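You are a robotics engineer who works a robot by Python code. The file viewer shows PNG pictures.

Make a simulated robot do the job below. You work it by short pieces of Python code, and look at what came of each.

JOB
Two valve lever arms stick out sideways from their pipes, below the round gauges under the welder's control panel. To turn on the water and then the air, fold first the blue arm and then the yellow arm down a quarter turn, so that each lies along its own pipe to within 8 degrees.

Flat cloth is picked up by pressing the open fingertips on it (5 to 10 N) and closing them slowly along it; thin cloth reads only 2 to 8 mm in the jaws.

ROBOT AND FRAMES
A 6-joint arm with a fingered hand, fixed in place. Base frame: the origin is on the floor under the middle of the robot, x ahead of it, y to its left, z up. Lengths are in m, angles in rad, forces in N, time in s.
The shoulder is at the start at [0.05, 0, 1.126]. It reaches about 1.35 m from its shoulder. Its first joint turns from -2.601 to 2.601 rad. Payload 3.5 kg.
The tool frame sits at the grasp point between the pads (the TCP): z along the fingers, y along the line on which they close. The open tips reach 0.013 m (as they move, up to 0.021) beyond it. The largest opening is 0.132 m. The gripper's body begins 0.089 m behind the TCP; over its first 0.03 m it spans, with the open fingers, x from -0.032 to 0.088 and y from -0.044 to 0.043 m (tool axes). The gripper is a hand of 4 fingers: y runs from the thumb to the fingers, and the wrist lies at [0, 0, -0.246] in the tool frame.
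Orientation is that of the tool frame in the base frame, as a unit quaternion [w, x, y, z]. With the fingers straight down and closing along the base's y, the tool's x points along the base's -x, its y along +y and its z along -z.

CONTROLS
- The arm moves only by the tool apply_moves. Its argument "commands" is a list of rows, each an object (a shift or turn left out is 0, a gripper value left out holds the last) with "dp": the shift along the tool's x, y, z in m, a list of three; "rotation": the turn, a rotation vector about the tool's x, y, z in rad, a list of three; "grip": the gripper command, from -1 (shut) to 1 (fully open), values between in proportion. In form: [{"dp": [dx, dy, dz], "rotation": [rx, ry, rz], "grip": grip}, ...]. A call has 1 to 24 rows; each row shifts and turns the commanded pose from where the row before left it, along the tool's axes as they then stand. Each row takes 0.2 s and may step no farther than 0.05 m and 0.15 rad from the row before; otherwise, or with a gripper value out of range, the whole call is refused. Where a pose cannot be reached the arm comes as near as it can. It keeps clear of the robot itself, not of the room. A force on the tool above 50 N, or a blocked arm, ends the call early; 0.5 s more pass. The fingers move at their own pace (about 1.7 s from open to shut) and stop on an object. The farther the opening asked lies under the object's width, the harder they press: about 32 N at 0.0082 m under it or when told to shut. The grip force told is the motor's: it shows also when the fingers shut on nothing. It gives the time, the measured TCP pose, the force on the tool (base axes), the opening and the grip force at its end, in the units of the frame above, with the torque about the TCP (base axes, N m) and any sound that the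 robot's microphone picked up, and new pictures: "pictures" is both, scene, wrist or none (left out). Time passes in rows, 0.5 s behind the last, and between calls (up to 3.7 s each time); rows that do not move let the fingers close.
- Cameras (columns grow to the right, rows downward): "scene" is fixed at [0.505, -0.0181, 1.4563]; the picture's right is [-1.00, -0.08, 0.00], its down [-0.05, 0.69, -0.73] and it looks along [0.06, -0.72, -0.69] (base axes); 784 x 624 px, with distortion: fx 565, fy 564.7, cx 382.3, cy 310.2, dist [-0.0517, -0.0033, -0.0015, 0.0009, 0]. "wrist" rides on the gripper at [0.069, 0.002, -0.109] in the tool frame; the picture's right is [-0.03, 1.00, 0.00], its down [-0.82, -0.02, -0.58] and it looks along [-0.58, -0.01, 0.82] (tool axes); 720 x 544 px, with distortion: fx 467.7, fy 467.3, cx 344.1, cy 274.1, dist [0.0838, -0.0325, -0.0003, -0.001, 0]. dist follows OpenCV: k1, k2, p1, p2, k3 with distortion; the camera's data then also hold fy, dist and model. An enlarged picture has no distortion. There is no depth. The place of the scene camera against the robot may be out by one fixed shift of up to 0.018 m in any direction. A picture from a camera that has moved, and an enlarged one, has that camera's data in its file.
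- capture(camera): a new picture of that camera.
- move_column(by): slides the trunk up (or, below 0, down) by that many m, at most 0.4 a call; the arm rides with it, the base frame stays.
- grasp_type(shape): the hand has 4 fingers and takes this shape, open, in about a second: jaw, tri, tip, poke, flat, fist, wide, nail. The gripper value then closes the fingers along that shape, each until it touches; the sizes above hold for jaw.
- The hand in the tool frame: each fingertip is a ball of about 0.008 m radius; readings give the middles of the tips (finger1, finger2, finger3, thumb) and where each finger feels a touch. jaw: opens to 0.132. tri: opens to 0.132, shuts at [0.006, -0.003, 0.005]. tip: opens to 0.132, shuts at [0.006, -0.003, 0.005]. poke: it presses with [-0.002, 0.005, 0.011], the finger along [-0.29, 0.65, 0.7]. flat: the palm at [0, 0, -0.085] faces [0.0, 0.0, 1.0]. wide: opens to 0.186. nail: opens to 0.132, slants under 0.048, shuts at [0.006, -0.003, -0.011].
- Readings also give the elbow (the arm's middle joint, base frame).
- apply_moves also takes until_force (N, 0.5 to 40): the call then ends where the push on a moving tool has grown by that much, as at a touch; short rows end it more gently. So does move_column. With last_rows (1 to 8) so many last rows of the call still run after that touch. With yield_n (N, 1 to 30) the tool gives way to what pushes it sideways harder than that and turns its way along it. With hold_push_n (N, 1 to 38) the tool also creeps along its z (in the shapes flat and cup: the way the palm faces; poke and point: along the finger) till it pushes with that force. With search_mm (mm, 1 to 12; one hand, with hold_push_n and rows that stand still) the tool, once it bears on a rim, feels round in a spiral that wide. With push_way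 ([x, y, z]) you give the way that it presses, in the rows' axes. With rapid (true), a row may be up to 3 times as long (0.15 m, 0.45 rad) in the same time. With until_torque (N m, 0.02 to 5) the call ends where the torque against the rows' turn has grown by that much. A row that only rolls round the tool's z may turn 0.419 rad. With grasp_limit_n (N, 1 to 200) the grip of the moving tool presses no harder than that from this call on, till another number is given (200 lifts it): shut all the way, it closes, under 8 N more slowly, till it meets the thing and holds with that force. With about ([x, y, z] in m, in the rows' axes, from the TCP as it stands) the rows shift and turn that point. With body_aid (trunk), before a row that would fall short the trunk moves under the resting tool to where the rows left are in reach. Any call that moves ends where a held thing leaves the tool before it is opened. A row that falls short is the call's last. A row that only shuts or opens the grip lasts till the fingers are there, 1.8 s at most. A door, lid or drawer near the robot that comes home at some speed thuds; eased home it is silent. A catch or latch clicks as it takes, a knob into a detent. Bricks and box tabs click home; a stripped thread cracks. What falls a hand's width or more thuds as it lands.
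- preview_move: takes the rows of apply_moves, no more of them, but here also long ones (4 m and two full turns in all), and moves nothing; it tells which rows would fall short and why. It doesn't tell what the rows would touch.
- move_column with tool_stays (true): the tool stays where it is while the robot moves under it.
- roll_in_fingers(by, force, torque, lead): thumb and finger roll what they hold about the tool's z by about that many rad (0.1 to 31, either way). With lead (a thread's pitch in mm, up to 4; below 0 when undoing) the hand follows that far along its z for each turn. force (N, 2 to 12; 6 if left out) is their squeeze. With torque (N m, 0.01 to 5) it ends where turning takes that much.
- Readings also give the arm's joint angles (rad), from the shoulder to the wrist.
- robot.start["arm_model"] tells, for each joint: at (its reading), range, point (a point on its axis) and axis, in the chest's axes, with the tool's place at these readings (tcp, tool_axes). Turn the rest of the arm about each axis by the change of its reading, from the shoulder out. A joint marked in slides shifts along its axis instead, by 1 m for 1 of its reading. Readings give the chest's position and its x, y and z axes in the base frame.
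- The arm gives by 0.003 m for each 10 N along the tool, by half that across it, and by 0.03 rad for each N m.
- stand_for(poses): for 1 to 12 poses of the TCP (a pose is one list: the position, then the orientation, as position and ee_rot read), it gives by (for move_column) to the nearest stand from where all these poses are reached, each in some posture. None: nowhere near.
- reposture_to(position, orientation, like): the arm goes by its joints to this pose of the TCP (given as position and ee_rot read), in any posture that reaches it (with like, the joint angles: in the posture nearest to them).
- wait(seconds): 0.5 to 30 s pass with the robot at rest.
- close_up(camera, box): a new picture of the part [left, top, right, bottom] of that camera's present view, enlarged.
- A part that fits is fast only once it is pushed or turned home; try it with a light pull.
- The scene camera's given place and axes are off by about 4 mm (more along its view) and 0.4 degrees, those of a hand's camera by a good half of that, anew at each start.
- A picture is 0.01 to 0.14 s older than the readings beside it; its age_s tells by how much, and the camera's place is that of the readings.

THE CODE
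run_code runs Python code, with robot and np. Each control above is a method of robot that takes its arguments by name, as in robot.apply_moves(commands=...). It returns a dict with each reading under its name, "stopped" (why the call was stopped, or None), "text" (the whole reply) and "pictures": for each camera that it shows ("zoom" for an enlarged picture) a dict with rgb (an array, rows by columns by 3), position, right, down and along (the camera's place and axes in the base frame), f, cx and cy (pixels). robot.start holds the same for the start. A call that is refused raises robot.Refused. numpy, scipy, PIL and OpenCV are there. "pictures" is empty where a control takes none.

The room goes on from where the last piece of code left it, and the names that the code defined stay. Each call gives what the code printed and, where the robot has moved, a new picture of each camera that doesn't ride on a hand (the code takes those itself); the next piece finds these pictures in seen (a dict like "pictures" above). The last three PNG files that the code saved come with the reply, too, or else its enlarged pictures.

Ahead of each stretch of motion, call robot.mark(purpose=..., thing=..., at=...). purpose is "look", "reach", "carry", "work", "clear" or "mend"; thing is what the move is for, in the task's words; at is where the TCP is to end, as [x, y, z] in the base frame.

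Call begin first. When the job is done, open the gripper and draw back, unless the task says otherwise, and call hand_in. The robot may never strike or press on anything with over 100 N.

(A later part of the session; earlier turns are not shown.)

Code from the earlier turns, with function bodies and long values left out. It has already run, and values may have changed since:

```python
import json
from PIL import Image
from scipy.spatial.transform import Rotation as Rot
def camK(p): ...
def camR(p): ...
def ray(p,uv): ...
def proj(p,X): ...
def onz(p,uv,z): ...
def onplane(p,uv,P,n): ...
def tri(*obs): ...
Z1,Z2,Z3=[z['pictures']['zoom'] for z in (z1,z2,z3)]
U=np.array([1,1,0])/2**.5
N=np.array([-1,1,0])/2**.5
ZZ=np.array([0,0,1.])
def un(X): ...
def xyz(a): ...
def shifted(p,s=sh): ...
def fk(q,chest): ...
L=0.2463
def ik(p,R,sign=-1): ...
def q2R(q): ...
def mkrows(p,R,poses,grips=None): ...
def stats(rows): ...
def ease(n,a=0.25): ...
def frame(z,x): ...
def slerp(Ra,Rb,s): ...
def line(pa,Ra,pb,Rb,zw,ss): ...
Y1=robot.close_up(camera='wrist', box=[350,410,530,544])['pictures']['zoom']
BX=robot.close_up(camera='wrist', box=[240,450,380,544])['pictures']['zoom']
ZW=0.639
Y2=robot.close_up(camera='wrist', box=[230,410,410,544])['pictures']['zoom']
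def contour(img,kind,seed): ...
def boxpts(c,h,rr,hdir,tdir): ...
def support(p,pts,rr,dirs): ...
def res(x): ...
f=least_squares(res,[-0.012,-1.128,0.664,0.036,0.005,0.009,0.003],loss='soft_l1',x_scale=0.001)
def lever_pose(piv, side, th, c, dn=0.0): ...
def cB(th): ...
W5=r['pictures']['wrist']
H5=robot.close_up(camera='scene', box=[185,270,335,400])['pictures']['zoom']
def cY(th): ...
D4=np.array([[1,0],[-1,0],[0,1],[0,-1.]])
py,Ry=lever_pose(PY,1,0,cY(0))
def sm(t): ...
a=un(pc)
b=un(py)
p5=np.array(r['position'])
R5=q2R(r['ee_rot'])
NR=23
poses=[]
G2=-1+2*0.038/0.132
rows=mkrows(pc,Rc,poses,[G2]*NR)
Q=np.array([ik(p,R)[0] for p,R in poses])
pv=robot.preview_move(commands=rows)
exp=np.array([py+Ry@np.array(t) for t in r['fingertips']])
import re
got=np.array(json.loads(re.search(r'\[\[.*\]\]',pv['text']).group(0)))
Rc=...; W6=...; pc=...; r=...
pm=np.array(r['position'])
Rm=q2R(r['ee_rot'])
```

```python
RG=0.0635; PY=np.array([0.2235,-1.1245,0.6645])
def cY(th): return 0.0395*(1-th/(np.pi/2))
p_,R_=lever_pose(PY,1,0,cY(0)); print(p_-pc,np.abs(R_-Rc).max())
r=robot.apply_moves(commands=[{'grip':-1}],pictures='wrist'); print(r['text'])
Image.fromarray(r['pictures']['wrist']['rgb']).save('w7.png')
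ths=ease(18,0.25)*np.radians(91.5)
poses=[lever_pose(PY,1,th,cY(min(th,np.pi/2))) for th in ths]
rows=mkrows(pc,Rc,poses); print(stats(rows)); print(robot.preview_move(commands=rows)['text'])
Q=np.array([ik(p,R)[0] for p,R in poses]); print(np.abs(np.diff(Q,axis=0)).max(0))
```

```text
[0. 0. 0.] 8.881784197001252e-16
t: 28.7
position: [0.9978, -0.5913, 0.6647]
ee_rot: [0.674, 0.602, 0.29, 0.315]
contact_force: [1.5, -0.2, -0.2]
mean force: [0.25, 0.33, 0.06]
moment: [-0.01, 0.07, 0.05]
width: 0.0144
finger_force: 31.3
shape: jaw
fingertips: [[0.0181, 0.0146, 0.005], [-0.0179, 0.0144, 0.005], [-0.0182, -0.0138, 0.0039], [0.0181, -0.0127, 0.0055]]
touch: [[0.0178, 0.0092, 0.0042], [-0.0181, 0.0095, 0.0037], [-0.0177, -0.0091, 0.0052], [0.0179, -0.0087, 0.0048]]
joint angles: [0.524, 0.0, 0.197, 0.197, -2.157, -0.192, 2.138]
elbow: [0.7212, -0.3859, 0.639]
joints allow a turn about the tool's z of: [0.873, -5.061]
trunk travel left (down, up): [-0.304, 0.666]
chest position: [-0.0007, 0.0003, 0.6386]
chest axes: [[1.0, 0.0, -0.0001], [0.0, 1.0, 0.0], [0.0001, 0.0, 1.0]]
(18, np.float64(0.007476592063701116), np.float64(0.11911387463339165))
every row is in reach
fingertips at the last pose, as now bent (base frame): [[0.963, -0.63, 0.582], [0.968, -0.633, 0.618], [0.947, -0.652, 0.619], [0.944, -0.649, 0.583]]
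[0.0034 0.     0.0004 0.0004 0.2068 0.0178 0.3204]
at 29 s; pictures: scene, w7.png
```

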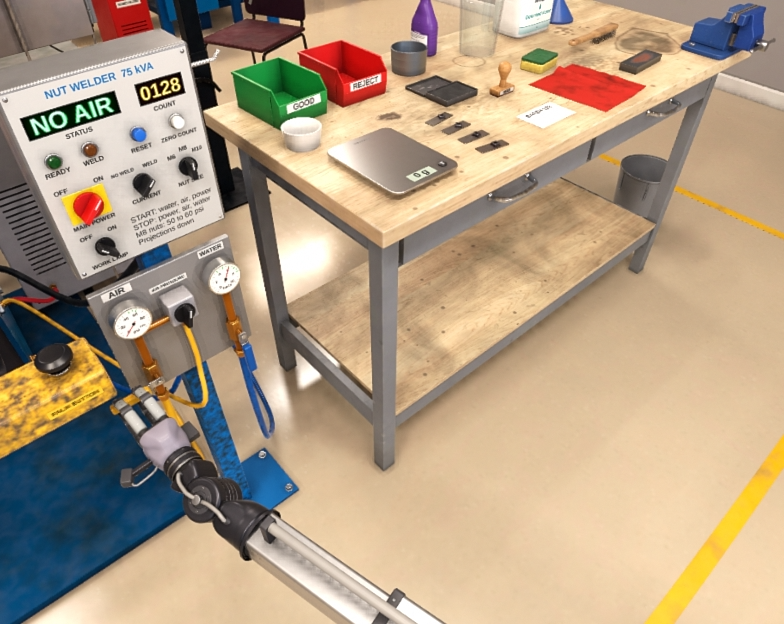

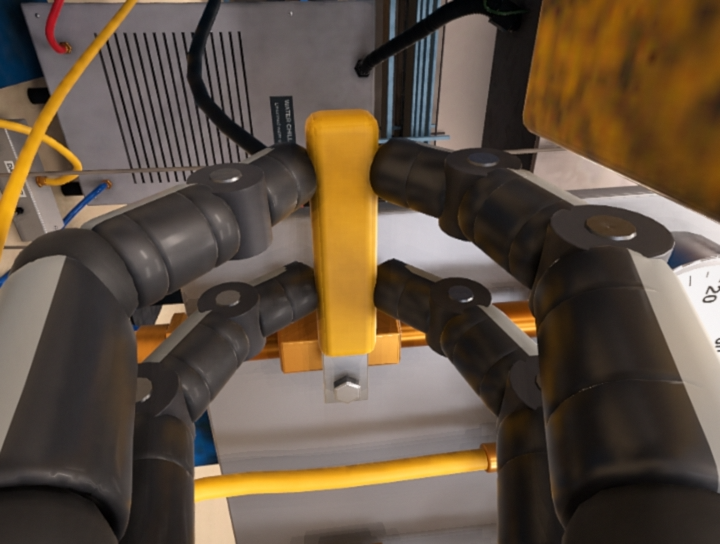

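```python
robot.mark(purpose='work',thing='yellow valve lever arm',at=poses[-1][0].tolist())
r=robot.apply_moves(commands=rows,until_force=30,pictures='wrist'); print(r['text'])
print('target',poses[-1][0],Rot.from_matrix(poses[-1][1]).as_quat())
W8=r['pictures']['wrist']; Image.fromarray(W8['rgb']).save('w8.png')
H8=robot.close_up(camera='scene', box=[70,270,300,470])['pictures']['zoom']; Image.fromarray(H8['rgb']).save('h8.png')
```

```text
t: 33.7
position: [0.9543, -0.6368, 0.6032]
ee_rot: [0.603, 0.28, 0.703, -0.253]
contact_force: [6.5, 3.6, -0.7]
moment: [-0.21, -0.27, 0.25]
width: 0.0144
finger_force: 32.3
shape: jaw
fingertips: [[0.0181, 0.0146, 0.005], [-0.0188, 0.0122, 0.0047], [-0.0182, -0.0138, 0.0039], [0.0183, -0.0132, 0.0044]]
touch: [[0.0191, 0.0096, 0.005], [-0.0182, 0.0088, 0.0038], [-0.0192, -0.0089, 0.004], [0.018, -0.0079, 0.005]]
joint angles: [0.567, 0.0, 0.194, 0.194, -0.958, -0.255, -0.616]
elbow: [0.698, -0.41, 0.6405]
joints allow a turn about the tool's z of: [3.491, -2.269]
trunk travel left (down, up): [-0.304, 0.666]
chest position: [0.0004, -0.0002, 0.639]
chest axes: [[1.0, 0.0, -0.0003], [0.0, 1.0, -0.0001], [0.0003, 0.0001, 1.0]]
target [ 0.952  -0.6383  0.601 ] [ 0.2838  0.7047 -0.2588  0.5966]
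at 34 s; pictures: scene, w8.png, h8.png
```

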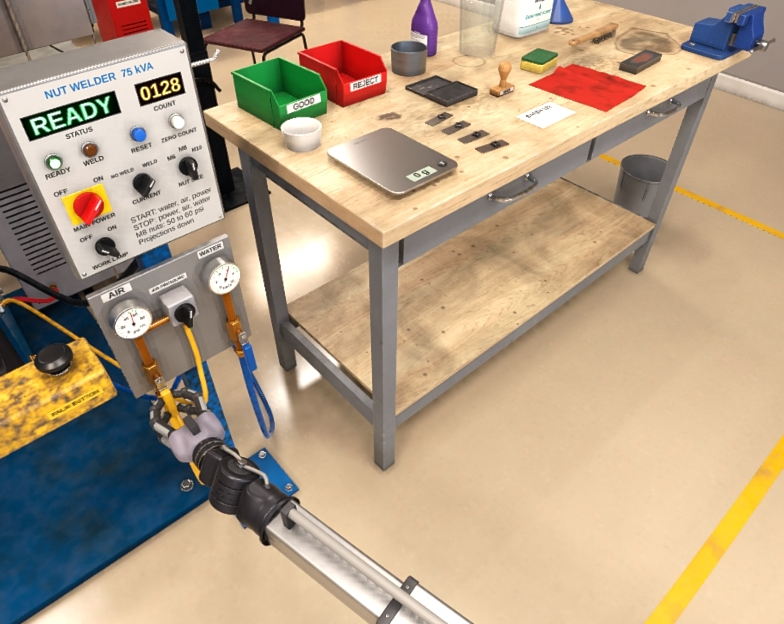

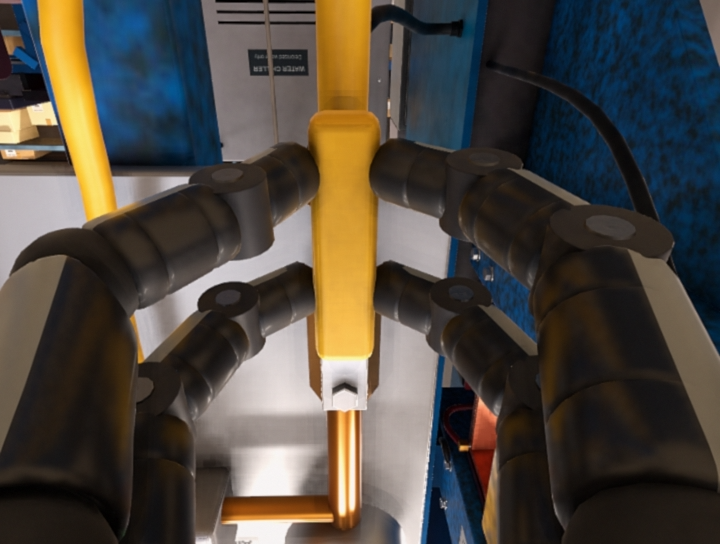

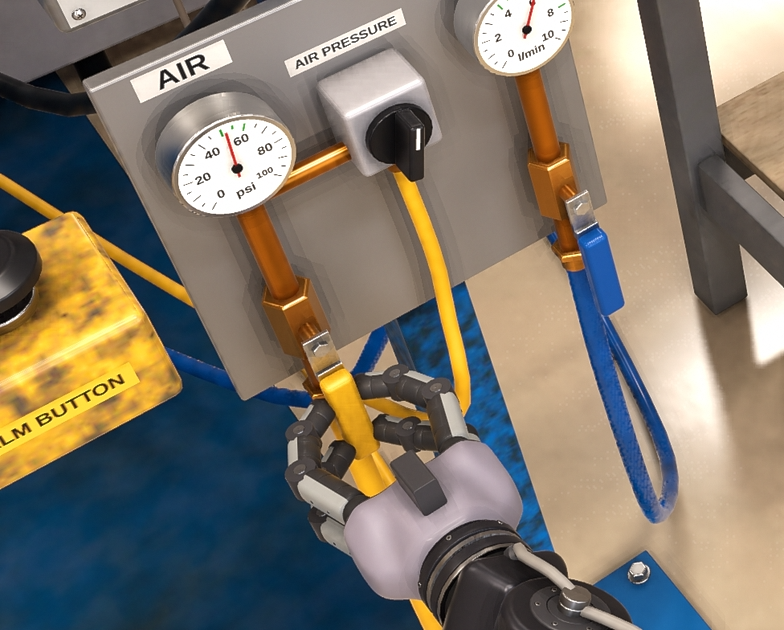

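```python
pc,Rc=poses[-1]
ss=ease(9,0.35)
poses=[(pc+N*0.16*s,Rc) for s in ss]
rows=[{'grip':G2}]+mkrows(pc,Rc,poses,[G2,G2]+[1]*7)
print(stats(rows[1:]))
pv=robot.preview_move(commands=rows); print(pv['text'])
if 'every row' in pv['text']:
    robot.mark(purpose='clear',thing='yellow valve lever arm',at=poses[-1][0].tolist())
    r=robot.apply_moves(commands=rows,pictures='both'); print(r['text'])
    pc,Rc=poses[-1]
    W9=r['pictures']['wrist']; Image.fromarray(W9['rgb']).save('w9.png')
    H9=robot.close_up(camera='scene', box=[70,240,320,450])['pictures']['zoom']; Image.fromarray(H9['rgb']).save('h9.png')
```

```text
(9, np.float64(0.027317073170731756), np.float64(0.0))
every row is in reach
fingertips at the last pose, as now bent (base frame): [[0.85, -0.517, 0.582], [0.853, -0.52, 0.618], [0.834, -0.539, 0.619], [0.83, -0.535, 0.583]]
t: 39.1
position: [0.8392, -0.5232, 0.6014]
ee_rot: [0.599, 0.285, 0.702, -0.258]
contact_force: [0.1, 0.8, -0.5]
moment: [-0.03, -0.01, 0.01]
width: 0.1308
finger_force: 0.0
shape: jaw
fingertips: [[0.0174, 0.076, 0.0052], [-0.0176, 0.074, 0.0048], [-0.0179, -0.0744, 0.0056], [0.02, -0.0741, 0.0054]]
joint angles: [0.517, 0.0, 0.115, 0.115, -1.052, -0.312, -0.518]
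elbow: [0.5819, -0.3013, 0.6391]
joints allow a turn about the tool's z of: [3.491, -2.443]
trunk travel left (down, up): [-0.304, 0.666]
chest position: [0.0002, -0.0003, 0.639]
chest axes: [[1.0, 0.0, 0.0], [0.0, 1.0, 0.0], [0.0, 0.0, 1.0]]
at 39 s; pictures: scene, w9.png, h9.png
```

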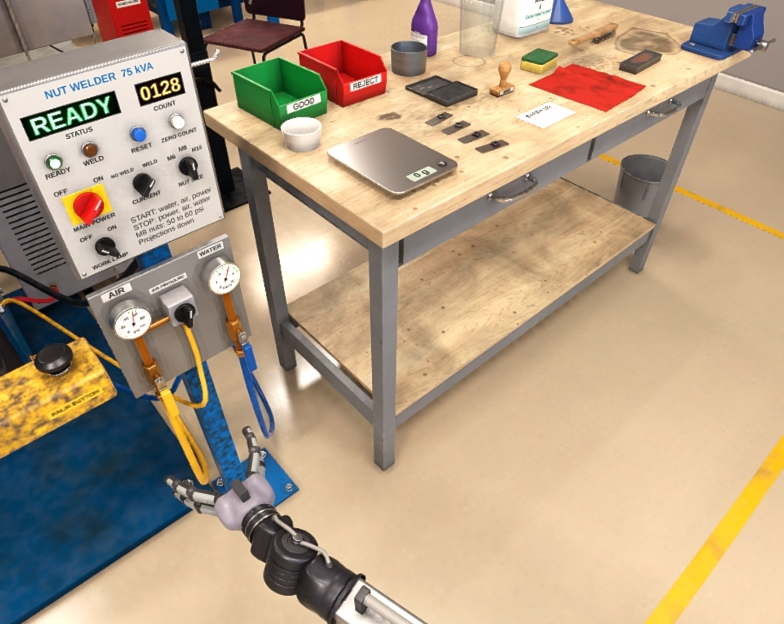

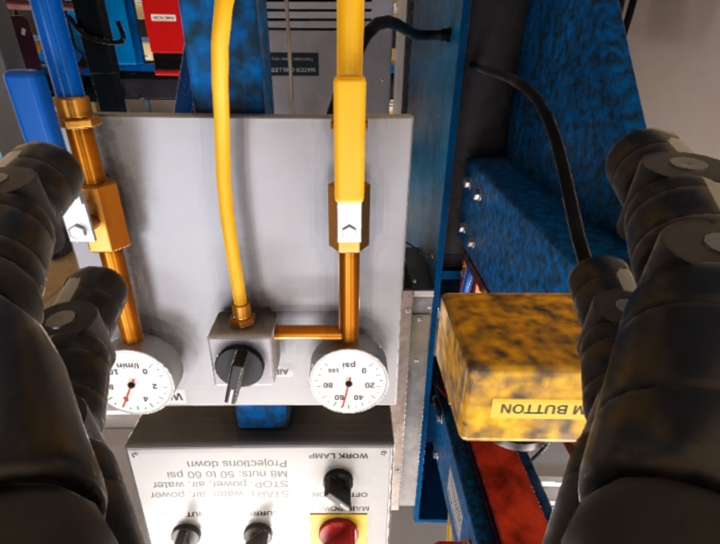

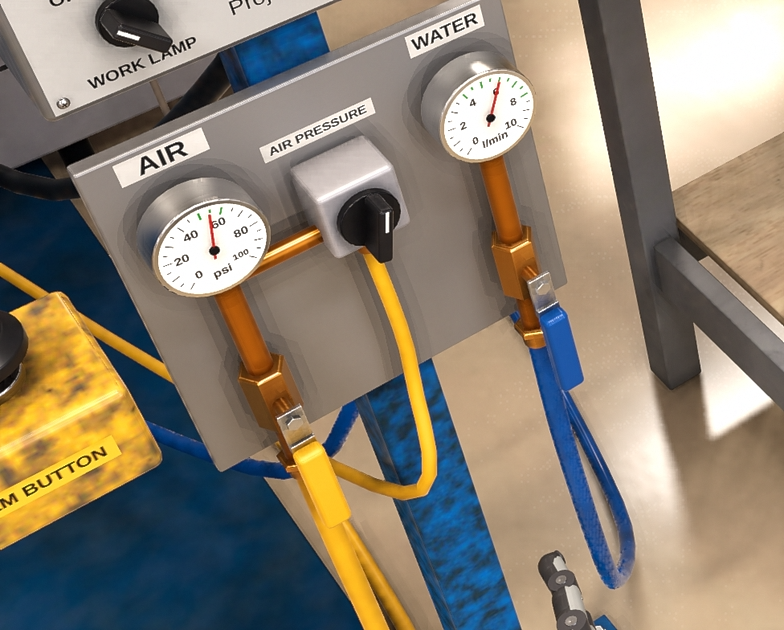

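```python
def ang(p,uv1,uv2,nn):
    a=un(onplane(p,uv1,N*nn,N)); b=un(onplane(p,uv2,N*nn,N)); return round(float(np.degrees(np.arctan2(b[0]-a[0],a[2]-b[2]))),1)
h=shifted(H9)
print('blue lever',ang(h,(557,317),(573,386),-1.123),'pipe',ang(h,(494,165),(510,232),-1.163))
print('yellow lever',ang(h,(314,455),(339,521),-1.123),'pipe',ang(h,(230,297),(259,367),-1.163))
print('yellow wrist',ang(W9,(349,200),(350,77),-1.123),'pipe',ang(W9,(349,338),(349,255),-1.163))
```

```text
blue lever 0.4 pipe 0.7
yellow lever 1.5 pipe 0.7
yellow wrist 0.5 pipe 0.0
at 39 s; pictures: none, as the robot has not moved
```

Request:
hand_in()

```text
Handed in.
```

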